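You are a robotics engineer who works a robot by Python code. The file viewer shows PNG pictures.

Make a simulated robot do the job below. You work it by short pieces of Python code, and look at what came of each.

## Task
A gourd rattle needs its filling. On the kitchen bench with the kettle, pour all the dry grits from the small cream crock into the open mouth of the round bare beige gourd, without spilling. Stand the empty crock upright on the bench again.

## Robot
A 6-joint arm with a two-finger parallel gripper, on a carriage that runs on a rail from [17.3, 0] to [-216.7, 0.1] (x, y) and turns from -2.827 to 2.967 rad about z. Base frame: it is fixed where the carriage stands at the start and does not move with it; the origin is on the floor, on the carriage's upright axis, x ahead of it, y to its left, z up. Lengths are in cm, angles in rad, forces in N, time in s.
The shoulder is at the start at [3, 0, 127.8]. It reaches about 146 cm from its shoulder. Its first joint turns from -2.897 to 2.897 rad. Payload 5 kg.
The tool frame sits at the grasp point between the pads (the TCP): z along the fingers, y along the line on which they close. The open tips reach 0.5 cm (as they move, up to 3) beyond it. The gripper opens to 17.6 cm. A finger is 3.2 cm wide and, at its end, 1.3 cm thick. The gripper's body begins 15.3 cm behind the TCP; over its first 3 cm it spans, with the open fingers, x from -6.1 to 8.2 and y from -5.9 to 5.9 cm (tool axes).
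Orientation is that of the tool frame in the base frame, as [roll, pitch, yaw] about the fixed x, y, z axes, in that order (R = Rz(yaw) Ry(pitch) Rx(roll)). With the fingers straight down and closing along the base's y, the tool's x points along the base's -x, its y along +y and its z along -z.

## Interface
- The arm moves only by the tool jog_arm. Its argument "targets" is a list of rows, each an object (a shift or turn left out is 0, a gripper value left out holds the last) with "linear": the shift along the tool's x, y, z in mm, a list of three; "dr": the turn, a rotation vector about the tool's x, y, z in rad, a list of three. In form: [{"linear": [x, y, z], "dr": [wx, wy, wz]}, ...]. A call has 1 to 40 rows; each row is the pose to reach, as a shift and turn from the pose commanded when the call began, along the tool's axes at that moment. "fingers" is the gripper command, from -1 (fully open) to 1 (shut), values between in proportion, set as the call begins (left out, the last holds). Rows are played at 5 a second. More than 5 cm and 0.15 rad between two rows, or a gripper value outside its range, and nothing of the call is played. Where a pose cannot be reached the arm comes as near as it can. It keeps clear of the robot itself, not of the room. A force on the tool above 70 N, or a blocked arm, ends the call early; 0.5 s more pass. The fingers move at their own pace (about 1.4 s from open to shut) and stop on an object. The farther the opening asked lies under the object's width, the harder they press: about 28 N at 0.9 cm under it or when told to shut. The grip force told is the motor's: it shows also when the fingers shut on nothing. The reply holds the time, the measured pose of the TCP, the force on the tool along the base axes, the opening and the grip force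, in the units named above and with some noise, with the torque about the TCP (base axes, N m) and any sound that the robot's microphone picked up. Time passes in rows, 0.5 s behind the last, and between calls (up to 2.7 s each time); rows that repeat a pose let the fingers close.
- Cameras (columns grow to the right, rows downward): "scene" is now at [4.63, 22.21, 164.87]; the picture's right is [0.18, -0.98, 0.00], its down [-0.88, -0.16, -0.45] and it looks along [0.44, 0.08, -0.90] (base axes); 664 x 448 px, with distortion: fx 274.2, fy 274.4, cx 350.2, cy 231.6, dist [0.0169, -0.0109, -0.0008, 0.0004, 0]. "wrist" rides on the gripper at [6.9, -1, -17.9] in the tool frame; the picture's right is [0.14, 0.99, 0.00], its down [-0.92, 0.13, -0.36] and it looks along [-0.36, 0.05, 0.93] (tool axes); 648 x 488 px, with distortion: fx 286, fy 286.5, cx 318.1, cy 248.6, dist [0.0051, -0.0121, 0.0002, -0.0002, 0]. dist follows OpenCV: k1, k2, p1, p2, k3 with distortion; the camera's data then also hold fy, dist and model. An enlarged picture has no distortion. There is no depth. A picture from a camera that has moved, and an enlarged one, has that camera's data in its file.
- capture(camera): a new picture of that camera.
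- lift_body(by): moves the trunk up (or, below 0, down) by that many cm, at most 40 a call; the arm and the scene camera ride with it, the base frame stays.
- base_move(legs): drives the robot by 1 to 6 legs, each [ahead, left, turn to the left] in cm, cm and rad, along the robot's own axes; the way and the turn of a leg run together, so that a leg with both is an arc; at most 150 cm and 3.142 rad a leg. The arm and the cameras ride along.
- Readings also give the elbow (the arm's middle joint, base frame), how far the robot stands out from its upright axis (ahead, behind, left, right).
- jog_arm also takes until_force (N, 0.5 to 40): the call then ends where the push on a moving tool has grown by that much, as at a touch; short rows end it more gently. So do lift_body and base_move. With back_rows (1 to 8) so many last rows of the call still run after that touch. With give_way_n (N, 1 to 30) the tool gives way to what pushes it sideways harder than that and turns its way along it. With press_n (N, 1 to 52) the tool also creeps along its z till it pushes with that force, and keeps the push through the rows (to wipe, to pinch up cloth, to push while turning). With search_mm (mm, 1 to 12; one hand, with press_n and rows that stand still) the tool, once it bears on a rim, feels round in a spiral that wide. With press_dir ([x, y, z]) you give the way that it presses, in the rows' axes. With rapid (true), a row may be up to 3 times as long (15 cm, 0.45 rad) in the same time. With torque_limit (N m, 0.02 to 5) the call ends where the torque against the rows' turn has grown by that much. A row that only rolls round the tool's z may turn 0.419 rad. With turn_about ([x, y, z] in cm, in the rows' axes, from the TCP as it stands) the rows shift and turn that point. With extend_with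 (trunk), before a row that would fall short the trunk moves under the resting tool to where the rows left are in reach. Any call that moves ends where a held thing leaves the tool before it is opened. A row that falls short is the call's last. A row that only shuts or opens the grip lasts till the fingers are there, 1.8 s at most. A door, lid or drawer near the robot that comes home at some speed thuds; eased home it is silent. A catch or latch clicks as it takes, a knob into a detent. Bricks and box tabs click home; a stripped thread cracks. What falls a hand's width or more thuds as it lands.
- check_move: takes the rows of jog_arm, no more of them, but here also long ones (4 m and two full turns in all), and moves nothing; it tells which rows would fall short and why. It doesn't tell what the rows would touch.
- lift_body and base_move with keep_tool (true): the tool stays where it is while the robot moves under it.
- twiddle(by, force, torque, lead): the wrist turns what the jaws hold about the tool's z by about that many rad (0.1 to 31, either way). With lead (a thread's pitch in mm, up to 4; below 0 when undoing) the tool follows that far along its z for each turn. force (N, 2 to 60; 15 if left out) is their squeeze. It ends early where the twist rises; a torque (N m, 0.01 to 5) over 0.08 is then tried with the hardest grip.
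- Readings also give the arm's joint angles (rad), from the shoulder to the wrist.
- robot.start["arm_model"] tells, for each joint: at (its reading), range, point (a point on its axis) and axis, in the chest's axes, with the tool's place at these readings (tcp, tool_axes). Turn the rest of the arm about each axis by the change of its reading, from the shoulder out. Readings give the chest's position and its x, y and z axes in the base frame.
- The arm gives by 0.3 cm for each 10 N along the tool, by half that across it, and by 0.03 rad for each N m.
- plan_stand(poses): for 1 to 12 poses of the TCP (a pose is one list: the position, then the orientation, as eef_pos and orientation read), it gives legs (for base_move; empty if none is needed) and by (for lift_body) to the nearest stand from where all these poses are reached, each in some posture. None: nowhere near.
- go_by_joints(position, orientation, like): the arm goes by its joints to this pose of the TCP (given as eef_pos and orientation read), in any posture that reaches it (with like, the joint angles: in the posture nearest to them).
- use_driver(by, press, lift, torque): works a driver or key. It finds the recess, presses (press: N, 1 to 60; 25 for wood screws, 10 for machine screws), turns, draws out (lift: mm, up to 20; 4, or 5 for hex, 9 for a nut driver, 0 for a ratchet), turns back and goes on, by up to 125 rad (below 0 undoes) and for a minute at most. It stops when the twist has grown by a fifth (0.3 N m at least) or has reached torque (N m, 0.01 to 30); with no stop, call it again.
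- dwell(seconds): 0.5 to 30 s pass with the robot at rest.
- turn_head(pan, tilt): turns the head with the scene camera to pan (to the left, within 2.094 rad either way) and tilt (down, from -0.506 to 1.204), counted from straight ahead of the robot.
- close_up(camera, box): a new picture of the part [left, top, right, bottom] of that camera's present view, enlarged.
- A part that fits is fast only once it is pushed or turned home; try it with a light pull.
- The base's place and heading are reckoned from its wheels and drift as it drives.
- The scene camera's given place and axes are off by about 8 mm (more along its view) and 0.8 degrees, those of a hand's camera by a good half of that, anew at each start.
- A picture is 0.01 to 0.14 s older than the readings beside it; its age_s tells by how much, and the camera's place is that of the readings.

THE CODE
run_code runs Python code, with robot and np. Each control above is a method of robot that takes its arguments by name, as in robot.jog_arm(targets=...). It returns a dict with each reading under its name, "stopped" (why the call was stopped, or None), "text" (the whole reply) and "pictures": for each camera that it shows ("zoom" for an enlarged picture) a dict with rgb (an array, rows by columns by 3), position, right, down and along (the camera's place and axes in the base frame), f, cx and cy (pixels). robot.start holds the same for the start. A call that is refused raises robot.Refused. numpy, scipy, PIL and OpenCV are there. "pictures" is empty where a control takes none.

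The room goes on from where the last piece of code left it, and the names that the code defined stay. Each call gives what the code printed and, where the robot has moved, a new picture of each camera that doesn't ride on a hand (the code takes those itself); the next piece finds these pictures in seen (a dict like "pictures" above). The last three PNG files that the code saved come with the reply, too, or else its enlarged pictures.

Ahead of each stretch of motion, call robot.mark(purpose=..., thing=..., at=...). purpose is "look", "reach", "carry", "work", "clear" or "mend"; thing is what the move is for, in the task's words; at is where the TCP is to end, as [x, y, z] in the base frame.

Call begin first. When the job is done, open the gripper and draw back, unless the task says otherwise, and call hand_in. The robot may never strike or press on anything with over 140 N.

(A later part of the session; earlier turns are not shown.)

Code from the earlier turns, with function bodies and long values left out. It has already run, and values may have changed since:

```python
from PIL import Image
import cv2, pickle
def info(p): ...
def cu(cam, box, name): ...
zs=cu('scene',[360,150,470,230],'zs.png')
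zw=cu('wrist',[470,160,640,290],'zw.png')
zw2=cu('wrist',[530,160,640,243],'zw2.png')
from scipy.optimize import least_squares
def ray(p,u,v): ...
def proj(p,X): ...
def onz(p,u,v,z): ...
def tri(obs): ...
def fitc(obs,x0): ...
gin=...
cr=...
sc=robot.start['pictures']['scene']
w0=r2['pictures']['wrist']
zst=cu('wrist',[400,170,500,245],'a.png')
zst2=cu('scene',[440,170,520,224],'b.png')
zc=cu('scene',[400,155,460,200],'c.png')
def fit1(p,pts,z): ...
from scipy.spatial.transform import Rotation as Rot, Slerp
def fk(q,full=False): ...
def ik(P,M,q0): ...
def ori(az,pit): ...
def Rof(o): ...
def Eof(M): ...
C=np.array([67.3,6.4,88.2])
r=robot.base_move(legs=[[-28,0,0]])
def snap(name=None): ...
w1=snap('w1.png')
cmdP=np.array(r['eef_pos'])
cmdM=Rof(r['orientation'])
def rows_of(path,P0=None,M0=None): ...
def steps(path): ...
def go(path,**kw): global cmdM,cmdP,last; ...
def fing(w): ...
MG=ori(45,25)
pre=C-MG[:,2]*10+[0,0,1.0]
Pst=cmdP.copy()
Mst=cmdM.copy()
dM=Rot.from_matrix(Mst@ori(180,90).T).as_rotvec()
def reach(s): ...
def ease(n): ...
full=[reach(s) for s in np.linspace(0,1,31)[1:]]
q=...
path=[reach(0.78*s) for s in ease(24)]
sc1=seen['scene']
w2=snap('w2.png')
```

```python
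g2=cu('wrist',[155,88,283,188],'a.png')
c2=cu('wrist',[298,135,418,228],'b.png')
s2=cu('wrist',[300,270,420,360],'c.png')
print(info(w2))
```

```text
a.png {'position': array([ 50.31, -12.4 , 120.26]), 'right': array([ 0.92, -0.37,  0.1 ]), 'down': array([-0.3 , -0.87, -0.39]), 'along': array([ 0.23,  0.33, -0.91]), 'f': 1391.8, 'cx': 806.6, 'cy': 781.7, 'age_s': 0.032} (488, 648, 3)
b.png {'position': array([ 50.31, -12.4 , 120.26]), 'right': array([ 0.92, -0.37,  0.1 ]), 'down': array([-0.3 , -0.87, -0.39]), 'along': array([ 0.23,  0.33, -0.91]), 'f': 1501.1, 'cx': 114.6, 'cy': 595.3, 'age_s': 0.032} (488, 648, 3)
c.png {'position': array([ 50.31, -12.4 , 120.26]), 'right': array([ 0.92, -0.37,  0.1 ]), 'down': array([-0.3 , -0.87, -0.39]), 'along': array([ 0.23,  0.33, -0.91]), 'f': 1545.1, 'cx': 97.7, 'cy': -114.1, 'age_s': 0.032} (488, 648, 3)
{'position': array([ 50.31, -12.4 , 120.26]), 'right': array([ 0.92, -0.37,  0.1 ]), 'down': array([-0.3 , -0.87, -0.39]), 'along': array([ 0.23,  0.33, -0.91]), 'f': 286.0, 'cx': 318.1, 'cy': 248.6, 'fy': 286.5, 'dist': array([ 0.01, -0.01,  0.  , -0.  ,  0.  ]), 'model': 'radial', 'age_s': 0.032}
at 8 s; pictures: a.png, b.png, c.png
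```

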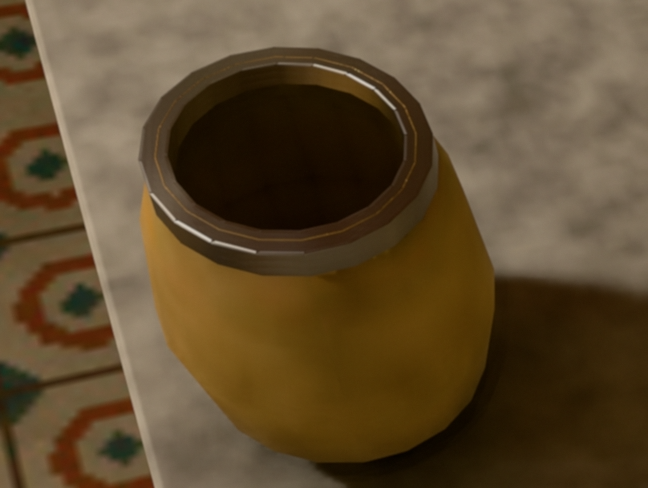

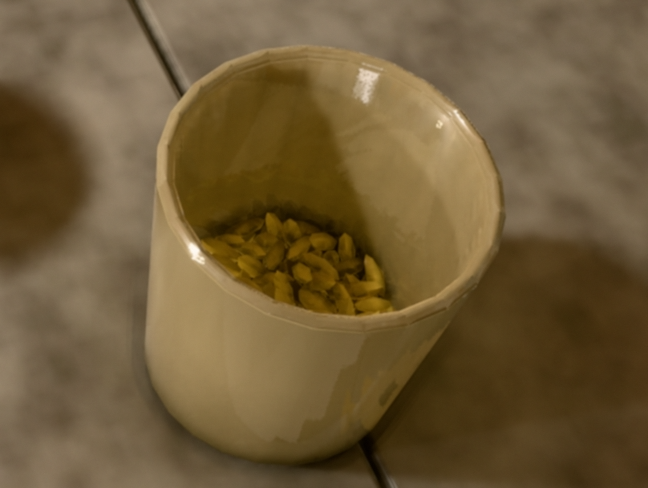

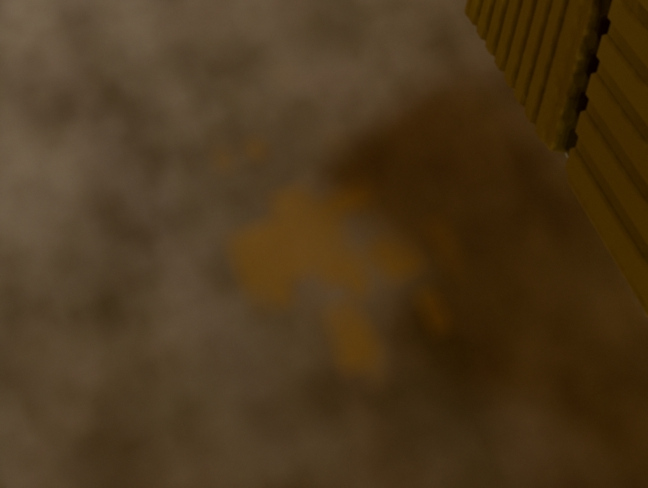

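```python
g2in=[(167,150),(180,105),(215,78),(280,63),(345,72),(390,105),(405,145),(390,195),(340,222),(280,230),(220,218),(182,190)]
c2out=[(157,160),(168,118),(198,80),(240,57),(300,45),(365,55),(425,82),(478,133),(502,190),(503,235),(480,275),(440,312),(385,329),(320,328),(255,305),(200,268),(168,222)]
print(tri([(zst,213,305),(s2,356,344)]),tri([(zst2,297,291),(s2,356,344)]))
for z in (93.4,93.9,94.4): print('g',z,fit1(g2,g2in,z))
for z in (91.6,92.1,92.6): print('c',z,fit1(c2,c2out,z))
print(fitc(gin[1:]+[(g2,g2in)],[52.5,16.9,93.7,2.5])[0])
print(fitc(cr[1:]+[(c2,c2out)],[67.2,6.3,92,4])[0])
path=[reach(0.78+0.22*s) for s in ease(9)]
print(steps(path))
robot.mark(purpose='reach',thing='small cream crock',at=path[-1][0].tolist())
go(path)
w3=snap('w3.png');r_w3=last
```

```text
(array([ 61.25, -11.74,  85.74]), [np.float64(0.8481486186551268), np.float64(0.8481486186551153)]) (array([ 61.2 , -11.49,  84.4 ]), [np.float64(0.5654485286210045), np.float64(0.5654485286209744)])
g 93.4 (array([51.24, 17.9 ,  2.88]), array([-0.01,  0.08,  0.05, -0.05, -0.03, -0.05, -0.02,  0.15,  0.01, -0.07, -0.04, -0.02]))
g 93.9 (array([51.23, 17.33,  2.83]), array([-0.01,  0.08,  0.05, -0.05, -0.03, -0.05, -0.02,  0.14,  0.01, -0.07, -0.04, -0.02]))
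g 94.4 (array([51.21, 16.77,  2.78]), array([-0.01,  0.08,  0.05, -0.05, -0.03, -0.05, -0.02,  0.14,  0.01, -0.07, -0.04, -0.02]))
c 91.6 (array([66.58,  6.41,  4.25]), array([ 0.  ,  0.02,  0.03,  0.  ,  0.01, -0.05, -0.04, -0.02,  0.01,  0.07, -0.02,  0.04, -0.  , -0.02, -0.07,  0.01,  0.01]))
c 92.1 (array([66.29,  6.08,  4.17]), array([ 0.  ,  0.02,  0.03,  0.  ,  0.01, -0.04, -0.04, -0.02,  0.01,  0.07, -0.02,  0.04, -0.  , -0.02, -0.07,  0.01,  0.01]))
c 92.6 (array([66.01,  5.75,  4.1 ]), array([ 0.  ,  0.02,  0.03,  0.  ,  0.01, -0.04, -0.03, -0.02,  0.01,  0.07, -0.02,  0.04, -0.  , -0.02, -0.07,  0.01,  0.01]))
[ 51.64  10.37 100.24   2.29]
[67.83  7.85 89.8   4.46]
(np.float64(1.7589803522352483), 0.0663575774033545)
time_s: 9.9
eef_pos: [60.84, -0.02, 93.29]
orientation: [3.132, -1.132, 0.792]
ft_force: [0.6, 0.5, -0.2]
moment: [0.02, 0.02, 0.02]
width: 12.03
grasp_force: 0.0
joint angles: [0.318, 1.086, 0.0, 1.984, 2.004, 1.1, 0.068]
elbow: [31.89, -18.86, 154.19]
joints allow a turn about the tool's z of: [2.793, -2.967]
trunk travel left (down, up): [-24.5, 10.5]
robot x, y, heading: [-27.46, 0.11, -0.005]
stands out: [95.4, 212.3, 36.3, 27.6]
chest position: [-27.52, 0.1, 127.75]
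chest axes: [[1.0, -0.0041, -0.0001], [0.0041, 1.0, 0.0], [0.0001, 0.0, 1.0]]
head pan, tilt: [0.18, 1.108]
err [-0.05 -0.01 -0.14] [-0.26 -0.07 -0.12]
at 10 s; pictures: scene, w3.png
```

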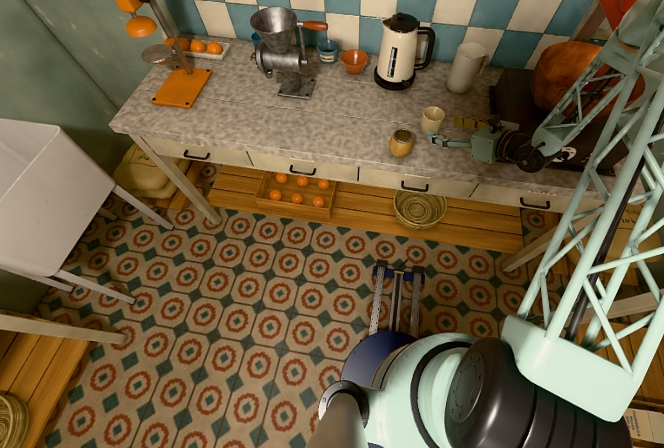

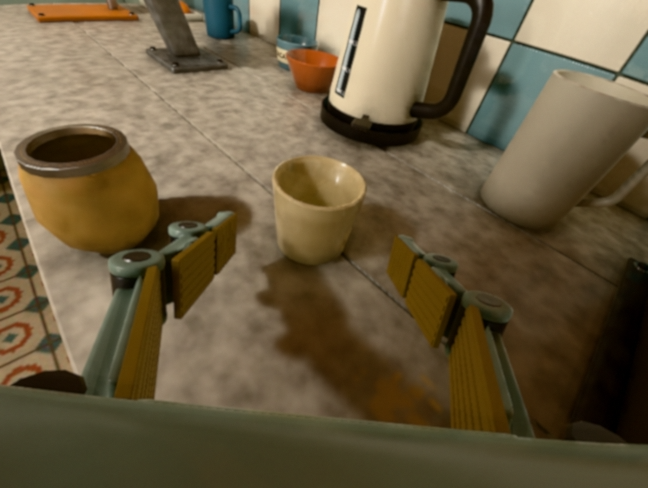

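```python
g3=cu('wrist',[0,115,180,255],'a.png')
c3=cu('wrist',[240,148,400,268],'b.png')
f3=cu('wrist',[90,200,530,400],'c.png')
```

```text
a.png {'position': array([ 50.7 ,  -8.74, 107.17]), 'right': array([ 0.74, -0.66,  0.13]), 'down': array([-0.42, -0.6 , -0.68]), 'along': array([ 0.53,  0.45, -0.72]), 'f': 978.2, 'cx': 1114.7, 'cy': 465.5, 'age_s': 0.037} (488, 648, 3)
b.png {'position': array([ 50.7 ,  -8.74, 107.17]), 'right': array([ 0.74, -0.66,  0.13]), 'down': array([-0.42, -0.6 , -0.68]), 'along': array([ 0.53,  0.45, -0.72]), 'f': 1159.2, 'cx': 316.1, 'cy': 407.8, 'age_s': 0.037} (488, 648, 3)
c.png {'position': array([ 50.7 ,  -8.74, 107.17]), 'right': array([ 0.74, -0.66,  0.13]), 'down': array([-0.42, -0.6 , -0.68]), 'along': array([ 0.53,  0.45, -0.72]), 'f': 419.3, 'cx': 335.9, 'cy': 168.0, 'age_s': 0.037} (488, 648, 3)
at 10 s; pictures: a.png, b.png, c.png
```

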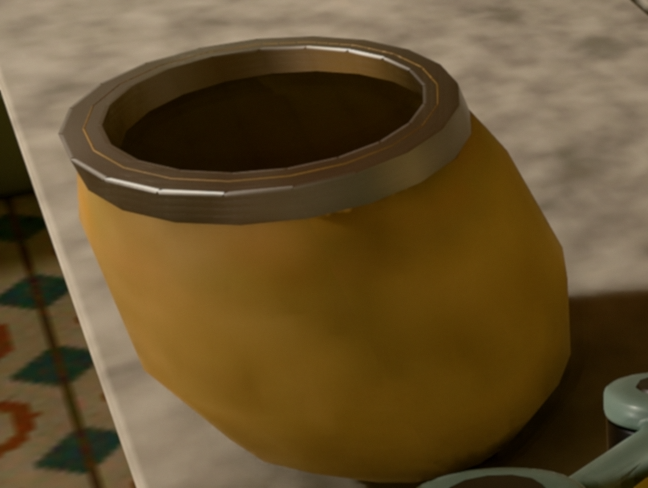

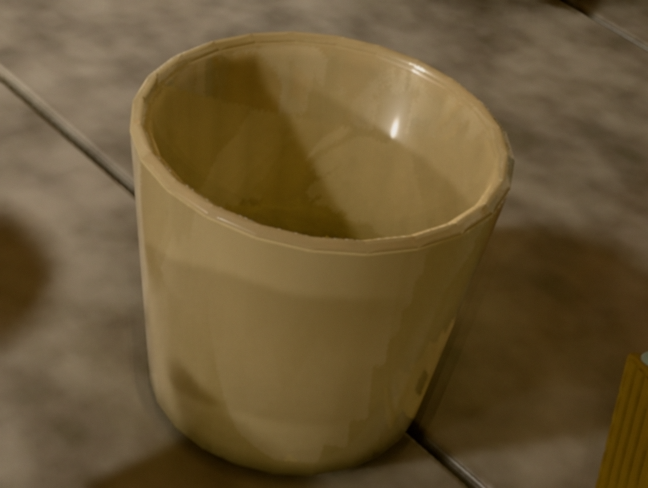

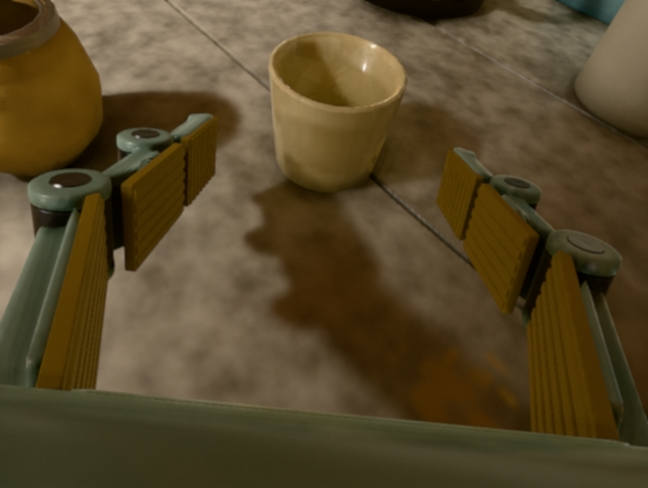

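```python
fl=cu('wrist',[95,200,255,320],'a.png')
fr=cu('wrist',[370,228,530,348],'b.png')
zs3=cu('scene',[380,90,520,185],'c.png')
```

```text
a.png {'position': array([ 50.7 ,  -8.74, 107.17]), 'right': array([ 0.74, -0.66,  0.13]), 'down': array([-0.42, -0.6 , -0.68]), 'along': array([ 0.53,  0.45, -0.72]), 'f': 1155.4, 'cx': 902.7, 'cy': 197.8, 'age_s': 0.037} (488, 648, 3)
b.png {'position': array([ 50.7 ,  -8.74, 107.17]), 'right': array([ 0.74, -0.66,  0.13]), 'down': array([-0.42, -0.6 , -0.68]), 'along': array([ 0.53,  0.45, -0.72]), 'f': 1154.2, 'cx': -209.3, 'cy': 84.7, 'age_s': 0.037} (488, 648, 3)
c.png {'position': array([-22.72,  22.23, 164.87]), 'right': array([ 0.17, -0.98,  0.  ]), 'down': array([-0.88, -0.16, -0.45]), 'along': array([ 0.44,  0.08, -0.9 ]), 'f': 1296.5, 'cx': -137.1, 'cy': 665.3, 'age_s': 0.027} (447, 664, 3)
at 10 s; pictures: a.png, b.png, c.png
```

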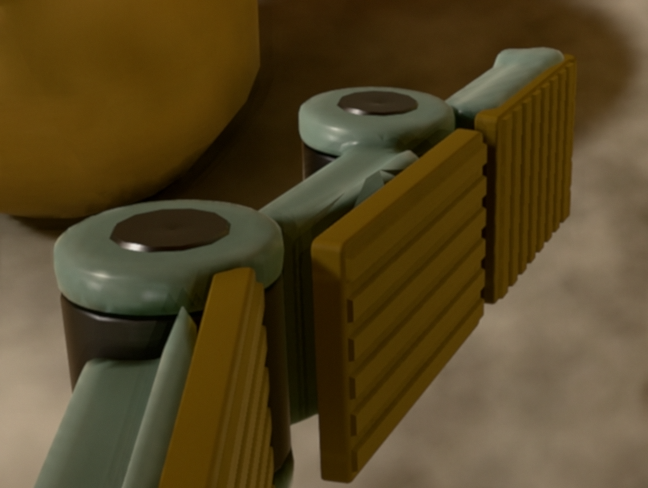

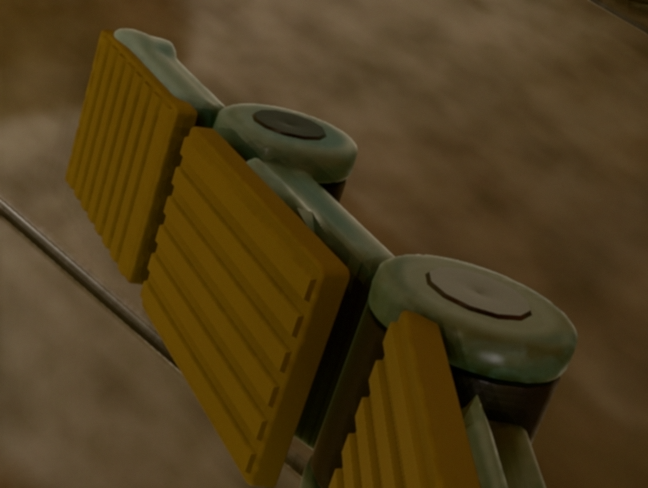

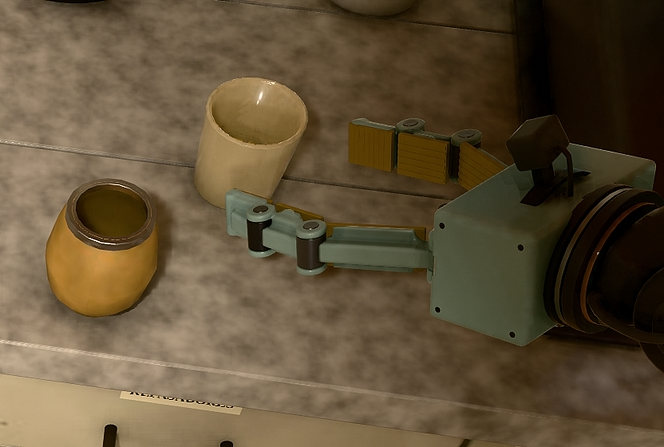

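```python
def ortho(p,z=84.3,x0=44,x1=100,y0=-20,y1=60,res=0.15):
    xs=np.arange(x0,x1,res);ys=np.arange(y0,y1,res)
    X,Y=np.meshgrid(xs,ys,indexing='ij')
    P=np.stack([X.ravel(),Y.ravel(),np.full(X.size,z)],1)
    uv=proj(p,P).astype(np.float32).reshape(*X.shape,2)
    c=(P-p['position']);dep=(c@p['along']).reshape(X.shape);rr=(np.hypot(c@p['right'],c@p['down']).reshape(X.shape))/np.maximum(dep,1e-3)
    im=cv2.remap(p['rgb'],uv[...,0],uv[...,1],cv2.INTER_CUBIC)
    im[(dep<1)|(rr>1.6)]=0
    return im
O=[ortho(p) for p in (w0,w2,w3,sc)]
Image.fromarray(np.vstack([np.hstack(O[:2]),np.hstack(O[2:])])).save('o.png')
# finger geometry in tool frame
def totool(p,rd):
    P=np.array(rd['eef_pos']);M=Rof(rd['orientation']);q=dict(p)
    q['position']=M.T@(p['position']-P)
    for k in('right','down','along'): q[k]=M.T@p[k]
    return q
tl,tr=totool(fl,r_w3),totool(fr,r_w3)
print(info(tl))
def mirror(p):
    q=dict(p)
    for k in('position','right','down','along'): q[k]=p[k]*[1,-1,1]
    return q
pairs=[((377,102),(289,124)),((171,230),(480,291)),((575,56),(101,31)),((570,215),(66,178)),((497,301),(127,278)),((350,481),(249,480))]
for a,b in pairs: print(tri([(tl,*a),(mirror(tr),*b)]))
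```

```text
{'position': array([  6.9 ,  -0.92, -17.97]), 'right': array([0.14, 0.99, 0.  ]), 'down': array([-0.92,  0.13, -0.36]), 'along': array([-0.36,  0.05,  0.93]), 'f': 1155.4, 'cx': 902.7, 'cy': 197.8, 'age_s': 0.037}
(array([-0.13, -9.3 ,  1.58]), [np.float64(0.011805842118812101), np.float64(0.011805842118809438)])
(array([ 0.28, -9.  , -5.01]), [np.float64(0.014508071418607745), np.float64(0.014508071418607167)])
(array([-0.56, -7.38,  7.48]), [np.float64(0.031113334350764202), np.float64(0.03111333435076437)])
(array([-4.04, -7.14,  6.62]), [np.float64(0.011857508139513891), np.float64(0.011857508139514182)])
(array([-3.88, -7.24,  1.83]), [np.float64(0.00919134277209993), np.float64(0.009191342772101749)])
(array([-3.49, -7.21, -4.48]), [np.float64(0.023655739725044655), np.float64(0.023655739725046362)])
at 10 s; pictures: o.png
```

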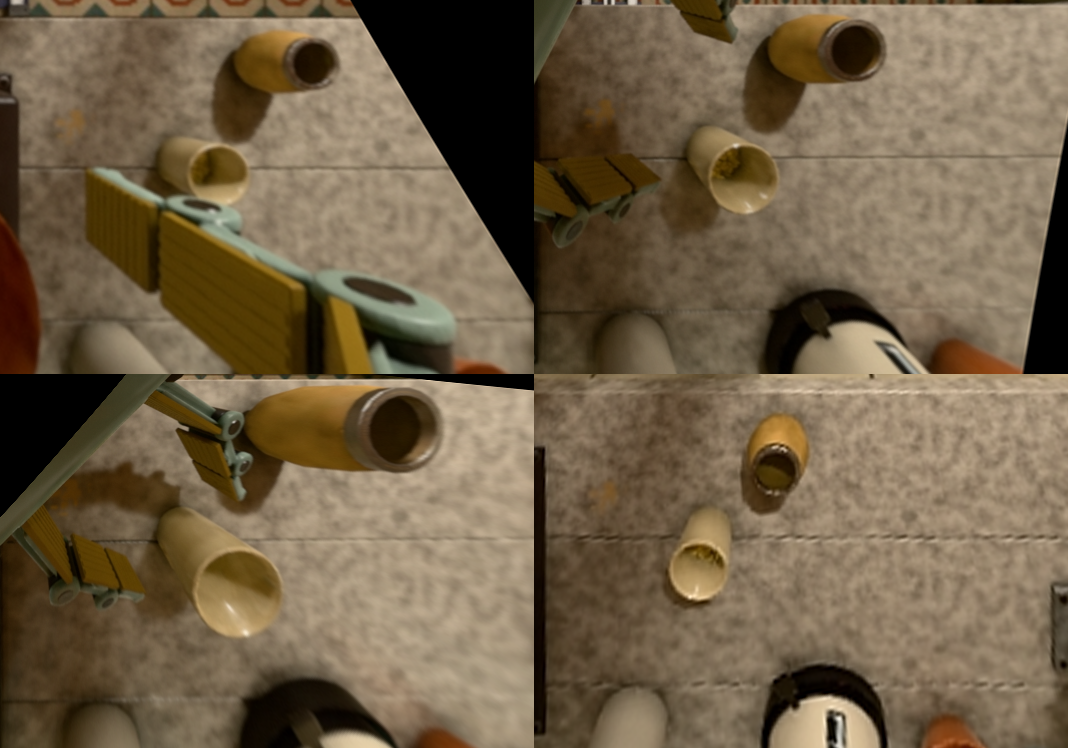

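```python
def hp(im):
    g=np.log(im.astype(np.float32).mean(2)+8)
    return cv2.GaussianBlur(g,(0,0),1.2)-cv2.GaussianBlur(g,(0,0),7)
def benchmask(im):
    f=im.astype(np.float32);s=(f.max(2)-f.min(2))/(f.max(2)+1)
    m=(s<0.42)&(f.max(2)>55)&(f[...,0]>f[...,1])
    return m
X0,Y0,RES=44,-20,0.15
def match(pa,pb,z=84.3,h=18,S=16,thr=0.72):
    A,B=ortho(pa,z),ortho(pb,z);ma,mb=benchmask(A),benchmask(B);a,b=hp(A),hp(B);out={}
    for i in range(h+S,a.shape[0]-h-S,20):
        for j in range(h+S,a.shape[1]-h-S,20):
            if ma[i-h:i+h+1,j-h:j+h+1].mean()<0.99: continue
            R=cv2.matchTemplate(b[i-h-S:i+h+S+1,j-h-S:j+h+S+1],a[i-h:i+h+1,j-h:j+h+1],cv2.TM_CCOEFF_NORMED)
            k,l=np.unravel_index(R.argmax(),R.shape)
            if R.max()<thr or min(k,l)==0 or max(k,l)==2*S: continue
            dk=(R[k-1,l]-R[k+1,l])/(2*(R[k-1,l]-2*R[k,l]+R[k+1,l]));dl=(R[k,l-1]-R[k,l+1])/(2*(R[k,l-1]-2*R[k,l]+R[k,l+1]))
            ii,jj=i+k-S,j+l-S
            if mb[ii-h:ii+h+1,jj-h:jj+h+1].mean()<0.97: continue
            Pa=[X0+i*RES,Y0+j*RES,z];Pb=[X0+(ii+dk)*RES,Y0+(jj+dl)*RES,z]
            out[(i,j)]=(proj(pa,Pa)[0],proj(pb,Pb)[0])
    return list(out.values())
def nrm(p,uv):
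    D=np.array([ray(p,*x) for x in uv]);B=np.stack([p['right'],p['down'],p['along']],1)
    c=D@np.linalg.inv(B).T;return c/c[:,2:3]
V={'w0':(w0,'w',1),'sc':(sc,'s',1),'w2':(w2,'w',0),'w3':(w3,'w',0),'sc1':(sc1,'s',0)}
MT=[]
for a,b in [('w2','w0'),('w2','sc'),('w2','w3'),('w2','sc1'),('w0','sc'),('w3','sc')]:
    m=match(V[a][0],V[b][0]);print(a,b,len(m))
    if m: MT.append((a,b,nrm(V[a][0],[x[0] for x in m]),nrm(V[b][0],[x[1] for x in m])))
g3in=[(103,122),(113,99),(146,79),(200,62),(260,50),(330,47),(385,58),(417,77),(423,98),(402,127),(350,152),(290,166),(215,172),(155,165),(118,147)]
c3out=[(131,115),(137,90),(158,64),(210,41),(285,31),(360,40),(425,62),(475,96),(506,133),(514,170),(502,205),(470,233),(420,249),(360,253),(295,249),(225,225),(165,190),(137,155)]
CI=[('g','sc',nrm(zs,gin[0][1])),('g','w0',nrm(zw2,gin[1][1])),('g','w2',nrm(g2,g2in)),('g','w3',nrm(g3,g3in)),
    ('c','sc',nrm(zc,[(224,165),(466,195),(330,79),(350,272),(262,98),(420,108),(262,240),(430,250)])),('c','w0',nrm(zw,cr[1][1])),('c','w2',nrm(c2,c2out)),('c','w3',nrm(c3,c3out))]
FL=nrm(fl,[a for a,b in pairs]);FR=nrm(fr,[b for a,b in pairs])
Bt=np.stack([tl['right'],tl['down'],tl['along']],1);Pt=np.array([6.9,-1.0,-17.9])
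def campose(n,x):
    p,k,old=V[n];B=np.stack([p['right'],p['down'],p['along']],1)
    e=x[0:6] if k=='w' else x[6:12]
    P=p['position']+B@e[3:];B=B@Rot.from_rotvec(e[:3]).as_matrix()
    if old:
        R=Rot.from_rotvec([0,0,x[14]]).as_matrix();P=R@P+[x[12],x[13],0];B=R@B
    j=list(V).index(n);e=x[42+6*j:48+6*j]
    return P+e[3:],Rot.from_rotvec(e[:3]).as_matrix()@B
def hit(PB,c,z):
    D=c@PB[1].T;return PB[0]+D*((z-PB[0][2])/D[:,2])[:,None]
def resid(x):
    cp={n:campose(n,x) for n in V};o=[]
    for a,b,ca,cb in MT: o.append(((hit(cp[a],ca,x[15])-hit(cp[b],cb,x[15]))[:,:2]/0.12).ravel())
    for k,n,c in CI:
        y=x[16:20] if k=='g' else x[20:24]
        H=hit(cp[n],c,y[2]);o.append((np.hypot(H[:,0]-y[0],H[:,1]-y[1])-y[3])/0.08)
    F=x[24:42].reshape(6,3);P=Pt+Bt@x[3:6];B=Bt@Rot.from_rotvec(x[:3]).as_matrix()
    for c,s in((FL,1),(FR,-1)):
        d=(F*[1,s,1]-P)@B;o.append(((d/d[:,2:3]-c)[:,:2]/0.002).ravel())
    o.append((F[2:,1]+6.05)/0.08);o.append([(F[2,0]-1.55)/0.1,(F[3,0]+1.55)/0.1,(F[2,2]-F[3,2])/0.1,(F[4,0]+1.55)/0.1])
    o+= [x[0:3]/0.006,x[3:6]/0.35,x[6:9]/0.01,x[9:12]/0.7,x[12:14]/0.4,[x[14]/0.005]]
    E=x[42:].reshape(-1,6);o+=[(E[:,:3]/0.001).ravel(),(E[:,3:]/0.04).ravel()]
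    return np.concatenate(o)
x=np.zeros(42+6*len(V));x[15]=84.3;x[16:24]=[52,17,94,2.7,66.5,6.2,92,4.1]
x[24:42]=np.array([[1.8,-7.7,-1.7],[2,-7.5,-7],[1.6,-6,3],[-1.6,-6,3],[-1.6,-6,-1],[-1.6,-6,-6]]).ravel()
s=least_squares(resid,x,loss='soft_l1',x_scale='jac');x=s.x
print('w',np.degrees(x[:3]),x[3:6],'s',np.degrees(x[6:9]),x[9:12],'base',x[12:14],np.degrees(x[14]),'bench',x[15]);print('g',x[16:20],'c',x[20:24]);print(x[24:42].reshape(6,3));print(np.median(abs(s.fun)),np.percentile(abs(s.fun),95))
print(np.sqrt(np.diag(np.linalg.inv(s.jac.T@s.jac)))[15:24])
```

```text
w2 w0 72
w2 sc 157
w2 w3 58
w2 sc1 136
w0 sc 75
w3 sc 16
w [0.64 0.43 0.01] [ 0.17 -0.2  -0.66] s [-0.06  0.21  0.08] [ 1.04 -0.57 -1.55] base [0.04 0.12] -0.05940643428278542 bench 87.73559958941176
g [51.58 15.59 96.47  2.63] c [65.76  5.05 94.8   3.97]
[[ 1.71 -7.73 -2.13]
 [ 1.83 -7.69 -7.31]
 [ 1.53 -6.01  2.35]
 [-1.59 -6.01  2.34]
 [-1.5  -6.08 -1.71]
 [-1.28 -6.08 -6.96]]
0.2009727289313664 1.106814606061949
[0.15 0.09 0.12 0.14 0.02 0.1  0.1  0.15 0.02]
at 10 s; pictures: none, as the robot has not moved
```

```python
def pairz(a,b,ca,cb,xx):
    A,B=campose(a,xx),campose(b,xx)
    zs_=np.arange(78,95,0.05);e=[np.median(np.linalg.norm(hit(A,ca,z)-hit(B,cb,z),axis=1)) for z in zs_]
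    return zs_[np.argmin(e)].round(2),min(e).round(2)
xz=np.zeros_like(x)
for a,b,ca,cb in MT: print(a,b,pairz(a,b,ca,cb,xz),pairz(a,b,ca,cb,x))
print(fitc([(g2,g2in),(g3,g3in)],[52.5,16.9,93.7,2.5])[0],fitc([(c2,c2out),(c3,c3out)],[67.2,6.3,92,4])[0])
print(x[42:].reshape(-1,6)*[57,57,57,1,1,1])
# finger seen from the scene camera
def fix(p,k,xx=None):
    xx=x if xx is None else xx
    e=xx[0:6] if k=='w' else xx[6:12]
    B=np.stack([p['right'],p['down'],p['along']],1);q=dict(p)
    q['position']=p['position']+B@e[3:];B=B@Rot.from_rotvec(e[:3]).as_matrix()
    q['right'],q['down'],q['along']=B.T;return q
F=x[24:42].reshape(6,3);Pm,Mm=np.array(r_w3['eef_pos']),Rof(r_w3['orientation'])
W=np.vstack([F,F*[1,-1,1]])@Mm.T+Pm
print(proj(zs3,W).round(0).tolist());print(proj(fix(zs3,'s'),W).round(0).tolist())
zs4=cu('scene',[420,105,490,158],'c.png')
im=zs4['rgb'].copy()
for u,v in proj(zs4,W): cv2.circle(im,(int(u),int(v)),3,(255,0,0),-1)
for u,v in proj(fix(zs4,'s'),W): cv2.circle(im,(int(u),int(v)),3,(0,255,0),-1)
Image.fromarray(im).save('c.png')
```

```text
w2 w0 (np.float64(80.2), np.float64(1.08)) (np.float64(87.75), np.float64(0.04))
w2 sc (np.float64(85.25), np.float64(0.67)) (np.float64(87.75), np.float64(0.04))
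w2 w3 (np.float64(87.65), np.float64(0.19)) (np.float64(87.75), np.float64(0.05))
w2 sc1 (np.float64(85.4), np.float64(0.94)) (np.float64(87.75), np.float64(0.04))
w0 sc (np.float64(84.85), np.float64(1.09)) (np.float64(87.75), np.float64(0.04))
w3 sc (np.float64(85.85), np.float64(0.91)) (np.float64(87.75), np.float64(0.08))
[51.35 14.75 96.19  2.53] [64.78  4.37 94.75  3.74]
[[ 0.    0.02 -0.02 -0.    0.   -0.01]
 [-0.03  0.02  0.02  0.   -0.    0.01]
 [ 0.01 -0.01 -0.    0.05 -0.02 -0.  ]
 [-0.06 -0.01  0.02 -0.04  0.02  0.01]
 [ 0.03 -0.02 -0.02 -0.   -0.   -0.01]]
[[286.0, 192.0], [342.0, 206.0], [259.0, 172.0], [261.0, 211.0], [300.0, 222.0], [355.0, 236.0], [437.0, 106.0], [496.0, 116.0], [374.0, 107.0], [373.0, 146.0], [415.0, 155.0], [473.0, 166.0]]
[[260.0, 206.0], [314.0, 220.0], [234.0, 185.0], [236.0, 223.0], [274.0, 235.0], [327.0, 250.0], [409.0, 121.0], [465.0, 132.0], [347.0, 122.0], [347.0, 160.0], [388.0, 169.0], [444.0, 180.0]]
c.png {'position': array([-22.72,  22.23, 164.87]), 'right': array([ 0.17, -0.98,  0.  ]), 'down': array([-0.88, -0.16, -0.45]), 'along': array([ 0.44,  0.08, -0.9 ]), 'f': 2320.8, 'cx': -550.2, 'cy': 1065.2, 'age_s': 0.027} (447, 664, 3)
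at 10 s; pictures: c.png
```

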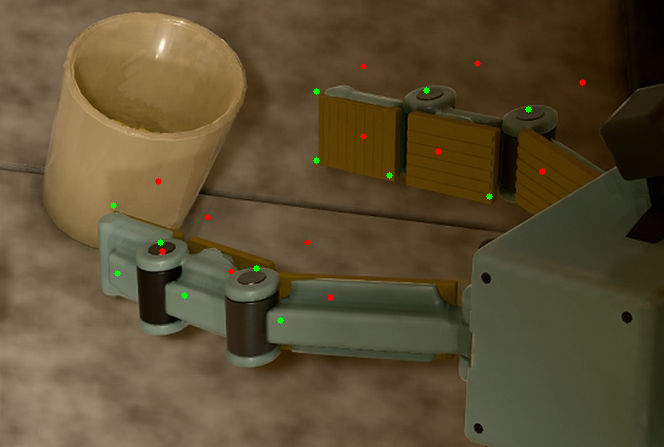

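```python
FS=nrm(zs4,[(162,247),(253,277),(430,94),(530,113)])
resid0=resid
def resid1(x):
    F=x[24:30].reshape(2,3);W=np.vstack([F,F*[1,-1,1]])@Mm.T+Pm
    q=fix(zs4,'s',x);d=(W-q['position'])@np.stack([q['right'],q['down'],q['along']],1)
    return np.r_[resid0(x),((d/d[:,2:3]-FS)[:,:2]/0.001).ravel()]
s=least_squares(resid1,x,loss='soft_l1',x_scale='jac');x=s.x
print('w',np.degrees(x[:3]),x[3:6],'s',np.degrees(x[6:9]),x[9:12],'bench',x[15]);print('g',x[16:20],'c',x[20:24],s.fun[-8:])
BZ=x[15];CC=x[20:24].copy();GG=x[16:20].copy()
axp=np.array([CC[0],CC[1],BZ+3.55]);PG=axp-0.7*MG[:,2]
print(PG,cmdP)
Pa=cmdP.copy()
def appr(s):
    c=PG-MG[:,2]*4.0
    return (1-s)**2*Pa+2*s*(1-s)*c+s*s*PG,MG
path=[appr(s) for s in ease(9)]
assert abs(BZ-87.7)<0.5
robot.mark(purpose='reach',thing='small cream crock',at=PG.tolist())
go(path)
w4=snap('w4.png');r_w4=last
a=cu('scene',[380,90,480,165],'c.png')
```

```text
w [0.64 0.44 0.01] [ 0.16 -0.18 -0.78] s [-0.02  0.18  0.04] [ 0.97 -0.54 -1.73] bench 87.7789833214052
g [51.54 15.58 96.52  2.63] c [65.74  5.02 94.85  3.97] [ 0.02 -0.29 -0.02 -0.91 -0.28 -0.19 -0.26  0.26]
[65.3   4.57 91.62] [60.89 -0.01 93.43]
time_s: 12.2
eef_pos: [65.13, 4.63, 91.49]
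orientation: [3.134, -1.132, 0.792]
ft_force: [0.8, -0.2, -0.3]
moment: [0.01, -0.07, 0.05]
width: 12.03
grasp_force: 0.1
joint angles: [0.237, 1.122, 0.0, 1.906, 2.065, 1.075, 0.108]
elbow: [34.48, -14.41, 152.12]
joints allow a turn about the tool's z of: [2.793, -3.142]
trunk travel left (down, up): [-24.5, 10.5]
robot x, y, heading: [-27.46, 0.11, -0.005]
stands out: [99.7, 212.3, 36.3, 24.7]
chest position: [-27.52, 0.1, 127.75]
chest axes: [[1.0, -0.0041, 0.0], [0.0041, 1.0, 0.0], [0.0, 0.0, 1.0]]
head pan, tilt: [0.18, 1.108]
err [-0.17  0.06 -0.13] [-0.23 -0.03 -0.02]
c.png {'position': array([-22.72,  22.22, 164.87]), 'right': array([ 0.17, -0.98,  0.  ]), 'down': array([-0.88, -0.16, -0.45]), 'along': array([ 0.44,  0.08, -0.9 ]), 'f': 1644.3, 'cx': -144.1, 'cy': 843.9, 'age_s': 0.049} (447, 664, 3)
at 12 s; pictures: scene, w4.png, c.png
```

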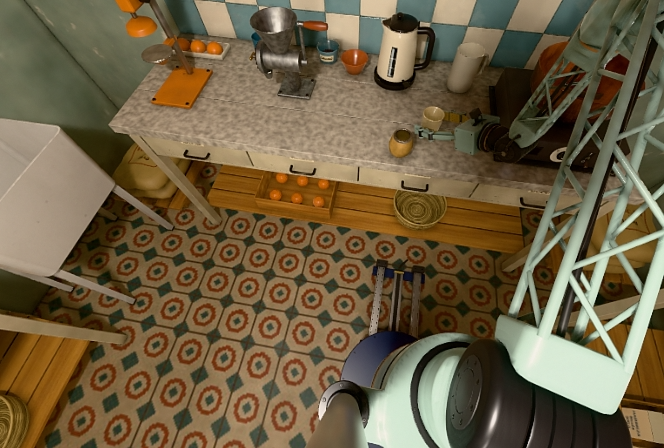

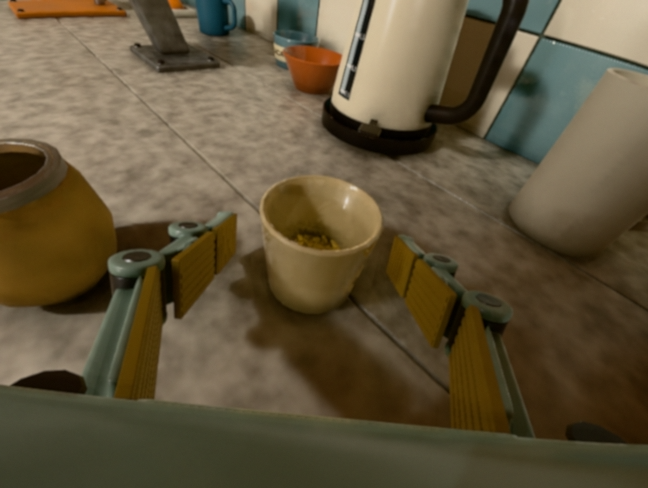

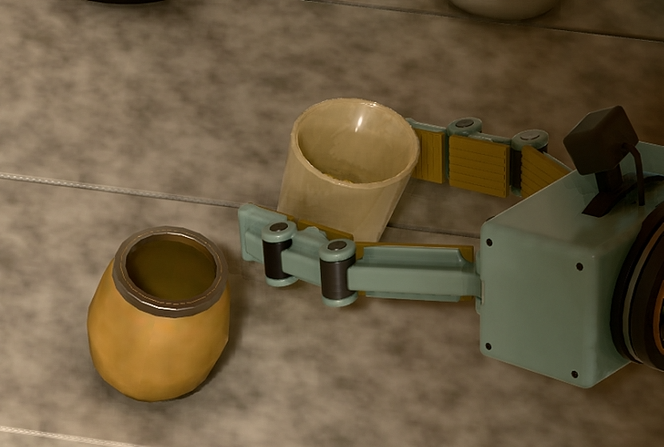

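```python
def circ(c,R,M=np.eye(3),n=48):
    t=np.linspace(0,2*np.pi,n,endpoint=False);return np.array(c)+R*np.stack([np.cos(t),np.sin(t),0*t],1)@M.T
def over(p,k,sets,name):
    im=p['rgb'].copy();q=fix(p,k)
    for S,col in sets:
        for u,v in proj(q,S):
            if abs(u)<3000 and abs(v)<3000: cv2.circle(im,(int(round(u)),int(round(v))),1,col,-1)
    Image.fromarray(im).save(name)
c4=cu('wrist',[220,165,420,320],'a.png')
over(c4,'w',[(circ(CC[:3],CC[3]),(255,0,0)),(circ([*CC[:2],BZ],3.2),(0,255,0))],'b.png')
Pm4,Mm4=np.array(r_w4['eef_pos']),Rof(r_w4['orientation'])
print(Mm4.T@(axp-Pm4))
```

```text
a.png {'position': array([ 54.92,  -4.12, 105.51]), 'right': array([ 0.74, -0.66,  0.13]), 'down': array([-0.42, -0.6 , -0.68]), 'along': array([ 0.53,  0.45, -0.72]), 'f': 901.7, 'cx': 317.9, 'cy': 262.9, 'age_s': 0.025} (488, 648, 3)
[0.16 0.16 0.71]
at 12 s; pictures: a.png, b.png
```

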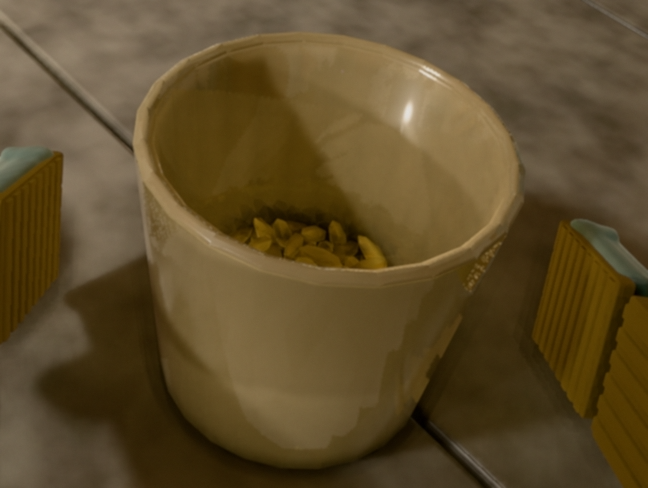

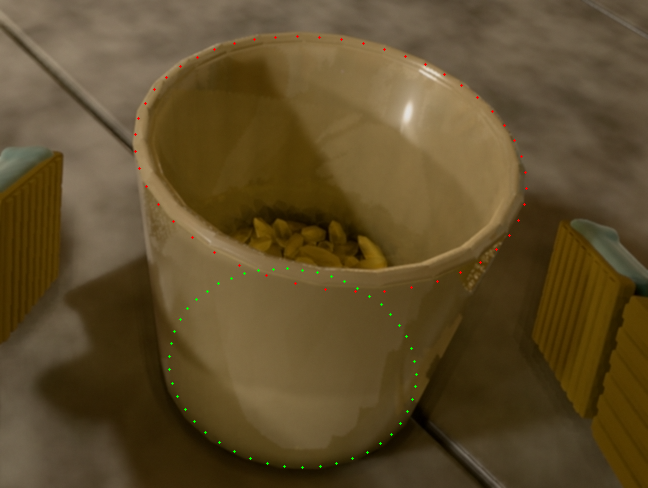

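```python
robot.mark(purpose='reach',thing='small cream crock',at=cmdP.tolist())
go([(cmdP+cmdM@[0,0.1,0],cmdM)]*4,fingers=fing(6.0))
r_g=last;PGc=cmdP.copy()
c5=cu('wrist',[220,165,420,320],'a.png')
over(c5,'w',[(circ(CC[:3],CC[3]),(255,0,0)),(circ([*CC[:2],BZ],3.2),(0,255,0))],'a.png')
a=cu('scene',[380,90,480,165],'c.png')
```

```text
time_s: 13.9
eef_pos: [65.27, 4.33, 91.48]
orientation: [-3.141, -1.134, 0.785]
ft_force: [-0.4, 1.0, 0.0]
mean force: [0.19, -0.11, -0.17]
moment: [0.02, 0.02, -0.01]
width: 7.5
grasp_force: 28.2
joint angles: [0.239, 1.124, 0.0, 1.901, 2.063, 1.077, 0.113]
elbow: [34.14, -14.53, 151.78]
joints allow a turn about the tool's z of: [2.793, -3.142]
trunk travel left (down, up): [-24.5, 10.5]
robot x, y, heading: [-27.46, 0.11, -0.005]
stands out: [98.6, 212.3, 36.3, 24.7]
chest position: [-27.52, 0.1, 127.75]
chest axes: [[1.0, -0.0041, 0.0], [0.0041, 1.0, 0.0], [0.0, 0.0, 1.0]]
head pan, tilt: [0.18, 1.108]
err [-0.1  -0.17 -0.14] [-0.01  0.03  0.01]
a.png {'position': array([ 55.11,  -4.23, 105.37]), 'right': array([ 0.74, -0.66,  0.12]), 'down': array([-0.42, -0.6 , -0.69]), 'along': array([ 0.53,  0.46, -0.72]), 'f': 901.7, 'cx': 317.9, 'cy': 262.9, 'age_s': 0.045} (488, 648, 3)
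c.png {'position': array([-22.73,  22.23, 164.87]), 'right': array([ 0.17, -0.98,  0.  ]), 'down': array([-0.88, -0.16, -0.45]), 'along': array([ 0.44,  0.08, -0.9 ]), 'f': 1644.3, 'cx': -144.1, 'cy': 843.9, 'age_s': 0.036} (447, 664, 3)
at 14 s; pictures: scene, a.png, c.png
```

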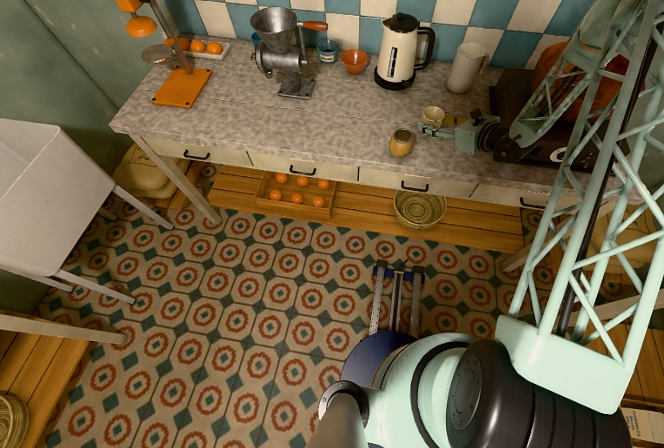

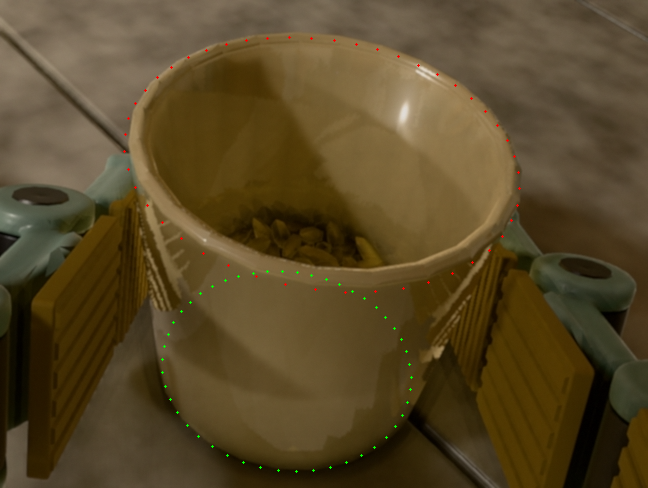

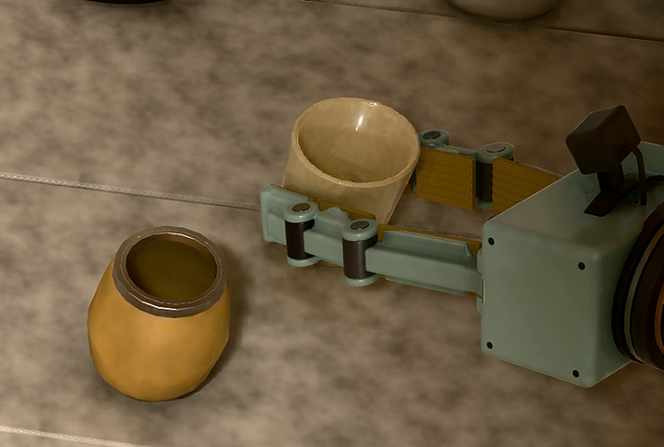

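```python
off=np.array([-0.11,-0.03,-0.14])   # measured - commanded
Ptrue=cmdP+off
rimT=MG.T@(CC[:3]-Ptrue); rimT[1]=0
upT=MG.T@[0,0,1.]; fwT=MG.T@[np.cos(np.pi/4),np.sin(np.pi/4),0]
lipT=rimT+3.95*fwT
print(rimT,lipT)
H=CC[2]-BZ
def crock_pts():
    t=np.radians(np.arange(0,360,3));o=[]
    for d in np.arange(0,H+.01,0.15):
        R=np.interp(d,[0,2,5.8,H],[3.98,3.82,3.5,3.25])
        o.append(rimT-upT*d+R*(np.outer(np.cos(t),fwT)+np.outer(np.sin(t),[0,1,0])))
    return np.vstack(o)
CP=crock_pts()
FP=np.array([[a,s*b,c] for a in np.linspace(-1.9,1.9,5) for s in(1,-1) for b in (3.7,5,6.3) for c in np.arange(-15,3.2,0.6)])
BP=np.array([[a,b,c] for a in np.linspace(-6.5,10,8) for b in np.linspace(-7,7,8) for c in np.linspace(-28,-15,8)])
gprof=np.array([[2.63,-0.7],[2.63,0],[3.45,0],[3.6,-0.15],[3.6,-0.8],[4.2,-2.2],[4.7,-4.5],[4.6,-6],[3.9,-8],[3,-8.7]])
gp=np.vstack([np.linspace(a,b,25) for a,b in zip(gprof,gprof[1:])])
from scipy.spatial import cKDTree
gt=cKDTree(gp)
def clear(P,M,pts=None):
    W=(CP if pts is None else pts)@M.T+P
    rz=np.stack([np.hypot(W[:,0]-GG[0],W[:,1]-GG[1]),W[:,2]-GG[2]],1)
    return gt.query(rz)[0].min()
AZ=90
def pose(th,u,h,w=0):
    M=ori(AZ,25+th);L=GG[:3]+[-w,u,h]
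    return L-M@lipT,M
def hmin(th,u,cl):
    h=6
    while h>-1 and clear(*pose(th,u,h-0.04))>cl: h-=0.04
    return h
for th in (50,60,70,80,90,100,110,120,135):
    h=hmin(th,-0.8,0.3);P,M=pose(th,-0.8,h)
    print(th,round(h,2),P,round(clear(P,M,FP),1),round(clear(P,M,BP),1),(BP@M.T+P)[:,2].min().round(1))
over(g3,'w',[(circ([GG[0],GG[1],GG[2]+z],R,n=90),(0,255,0)) for R,z in gprof[1:]],'a.png')
```

```text
[ 3.36  0.   -0.76] [ 5.03 -0.    2.82]
50 2.32 [ 51.54   9.19 100.27] 2.2 19.4 113.1
60 1.64 [ 51.54   9.52 100.54] 2.2 19.2 114.9
70 1.08 [ 51.54  10.02 100.85] 2.2 18.6 114.9
80 0.6 [ 51.54  10.65 101.15] 2.2 17.3 113.1
90 0.2 [ 51.54  11.41 101.41] 2.2 16.3 110.8
100 -0.12 [ 51.54  12.28 101.6 ] 2.2 15.3 108.2
110 -0.48 [ 51.54  13.22 101.6 ] 2.1 14.5 105.1
120 -0.44 [ 51.54  14.21 101.82] 2.3 14.1 102.2
135 -0.32 [ 51.54  15.71 101.89] 2.7 13.7 97.6
at 14 s; pictures: a.png
```

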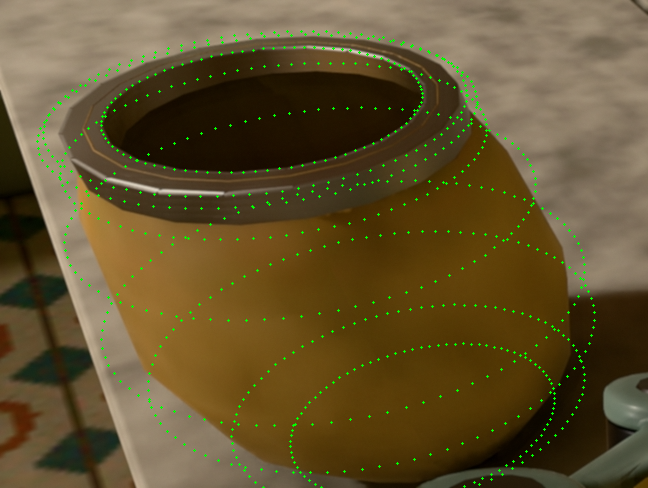

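```python
gprof=np.array([[2.63,-0.7],[2.63,0],[3.25,0],[3.35,-0.15],[3.35,-0.8],[3.95,-2.2],[4.45,-4.5],[4.35,-6],[3.7,-8],[3,-8.7]])
gp=np.vstack([np.linspace(a,b,25) for a,b in zip(gprof,gprof[1:])]);gt=cKDTree(gp)
Pe,Me=pose(45,-1.6,3.0);Pe=Pe-off
Pa=cmdP.copy()
def sm(t): t=np.clip(t,0,1);return 3*t*t-2*t**3
def carry(s):
    c1=Pa+[0,0,8];c2=Pe+[2.5,-4,0.8]
    P=(1-s)**3*Pa+3*s*(1-s)**2*c1+3*s*s*(1-s)*c2+s**3*Pe
    return P,ori(45+45*sm((s-0.08)/0.85),25+45*sm((s-0.2)/0.8))
path=[carry(s) for s in ease(20)]
print(steps(path),[round(min(clear(P+off,M),clear(P+off,M,FP)),1) for P,M in path],[round((CP@M.T+P+off)[:,2].min()-BZ,1) for P,M in path])
chk=robot.check_move(targets=rows_of(path+[(pose(t,-0.8,0.5)[0]-off,pose(t,-0.8,0.5)[1]) for t in range(55,141,5)]))['text'];print(chk)
assert 'every row is in reach' in chk
robot.mark(purpose='carry',thing='small cream crock',at=Pe.tolist())
go(path)
w6=snap('w6.png');r_w6=last
c6=cu('wrist',[200,80,440,290],'b.png')
s6=cu('scene',[370,85,460,160],'c.png')
```

```text
(np.float64(1.2823630955911), 0.12368422437833018) [np.float64(6.8), np.float64(6.7), np.float64(6.6), np.float64(6.4), np.float64(6.1), np.float64(5.6), np.float64(5.0), np.float64(4.4), np.float64(4.0), np.float64(3.5), np.float64(3.3), np.float64(3.4), np.float64(3.6), np.float64(3.6), np.float64(3.0), np.float64(2.6), np.float64(2.1), np.float64(1.8), np.float64(1.5), np.float64(1.2)] [np.float64(0.7), np.float64(1.5), np.float64(2.3), np.float64(3.2), np.float64(4.2), np.float64(5.0), np.float64(5.7), np.float64(6.2), np.float64(6.6), np.float64(6.9), np.float64(7.1), np.float64(7.3), np.float64(7.4), np.float64(7.4), np.float64(7.5), np.float64(7.5), np.float64(7.4), np.float64(7.4), np.float64(7.3), np.float64(7.3)]
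every row is in reach
time_s: 18.3
eef_pos: [51.51, 8.42, 100.5]
orientation: [-3.14, -0.351, 1.569]
ft_force: [0.0, 0.5, -2.1]
moment: [-0.01, 0.03, 0.0]
width: 7.97
grasp_force: 27.6
joint angles: [0.038, 0.785, 0.0, 1.845, 0.628, 0.625, 0.995]
elbow: [24.67, -1.89, 170.55]
joints allow a turn about the tool's z of: [1.92, -4.014]
trunk travel left (down, up): [-24.5, 10.5]
robot x, y, heading: [-27.46, 0.11, -0.005]
stands out: [86.3, 212.3, 36.3, 24.7]
chest position: [-27.52, 0.12, 127.75]
chest axes: [[1.0, -0.004, -0.0001], [0.004, 1.0, -0.0001], [0.0001, 0.0001, 1.0]]
head pan, tilt: [0.18, 1.108]
err [-0.14  0.1  -0.1 ] [ 0.11  0.09 -0.07]
b.png {'position': array([ 50.58,   8.55, 119.76]), 'right': array([0.99, 0.13, 0.04]), 'down': array([ 0.13, -0.99,  0.02]), 'along': array([ 0.05, -0.01, -1.  ]), 'f': 664.7, 'cx': 319.3, 'cy': 391.5, 'age_s': 0.048} (488, 648, 3)
c.png {'position': array([-22.72,  22.22, 164.87]), 'right': array([ 0.17, -0.98,  0.  ]), 'down': array([-0.88, -0.16, -0.45]), 'along': array([ 0.44,  0.08, -0.9 ]), 'f': 1644.3, 'cx': -54.8, 'cy': 874.0, 'age_s': 0.039} (447, 664, 3)
at 18 s; pictures: scene, w6.png, b.png, c.png
```

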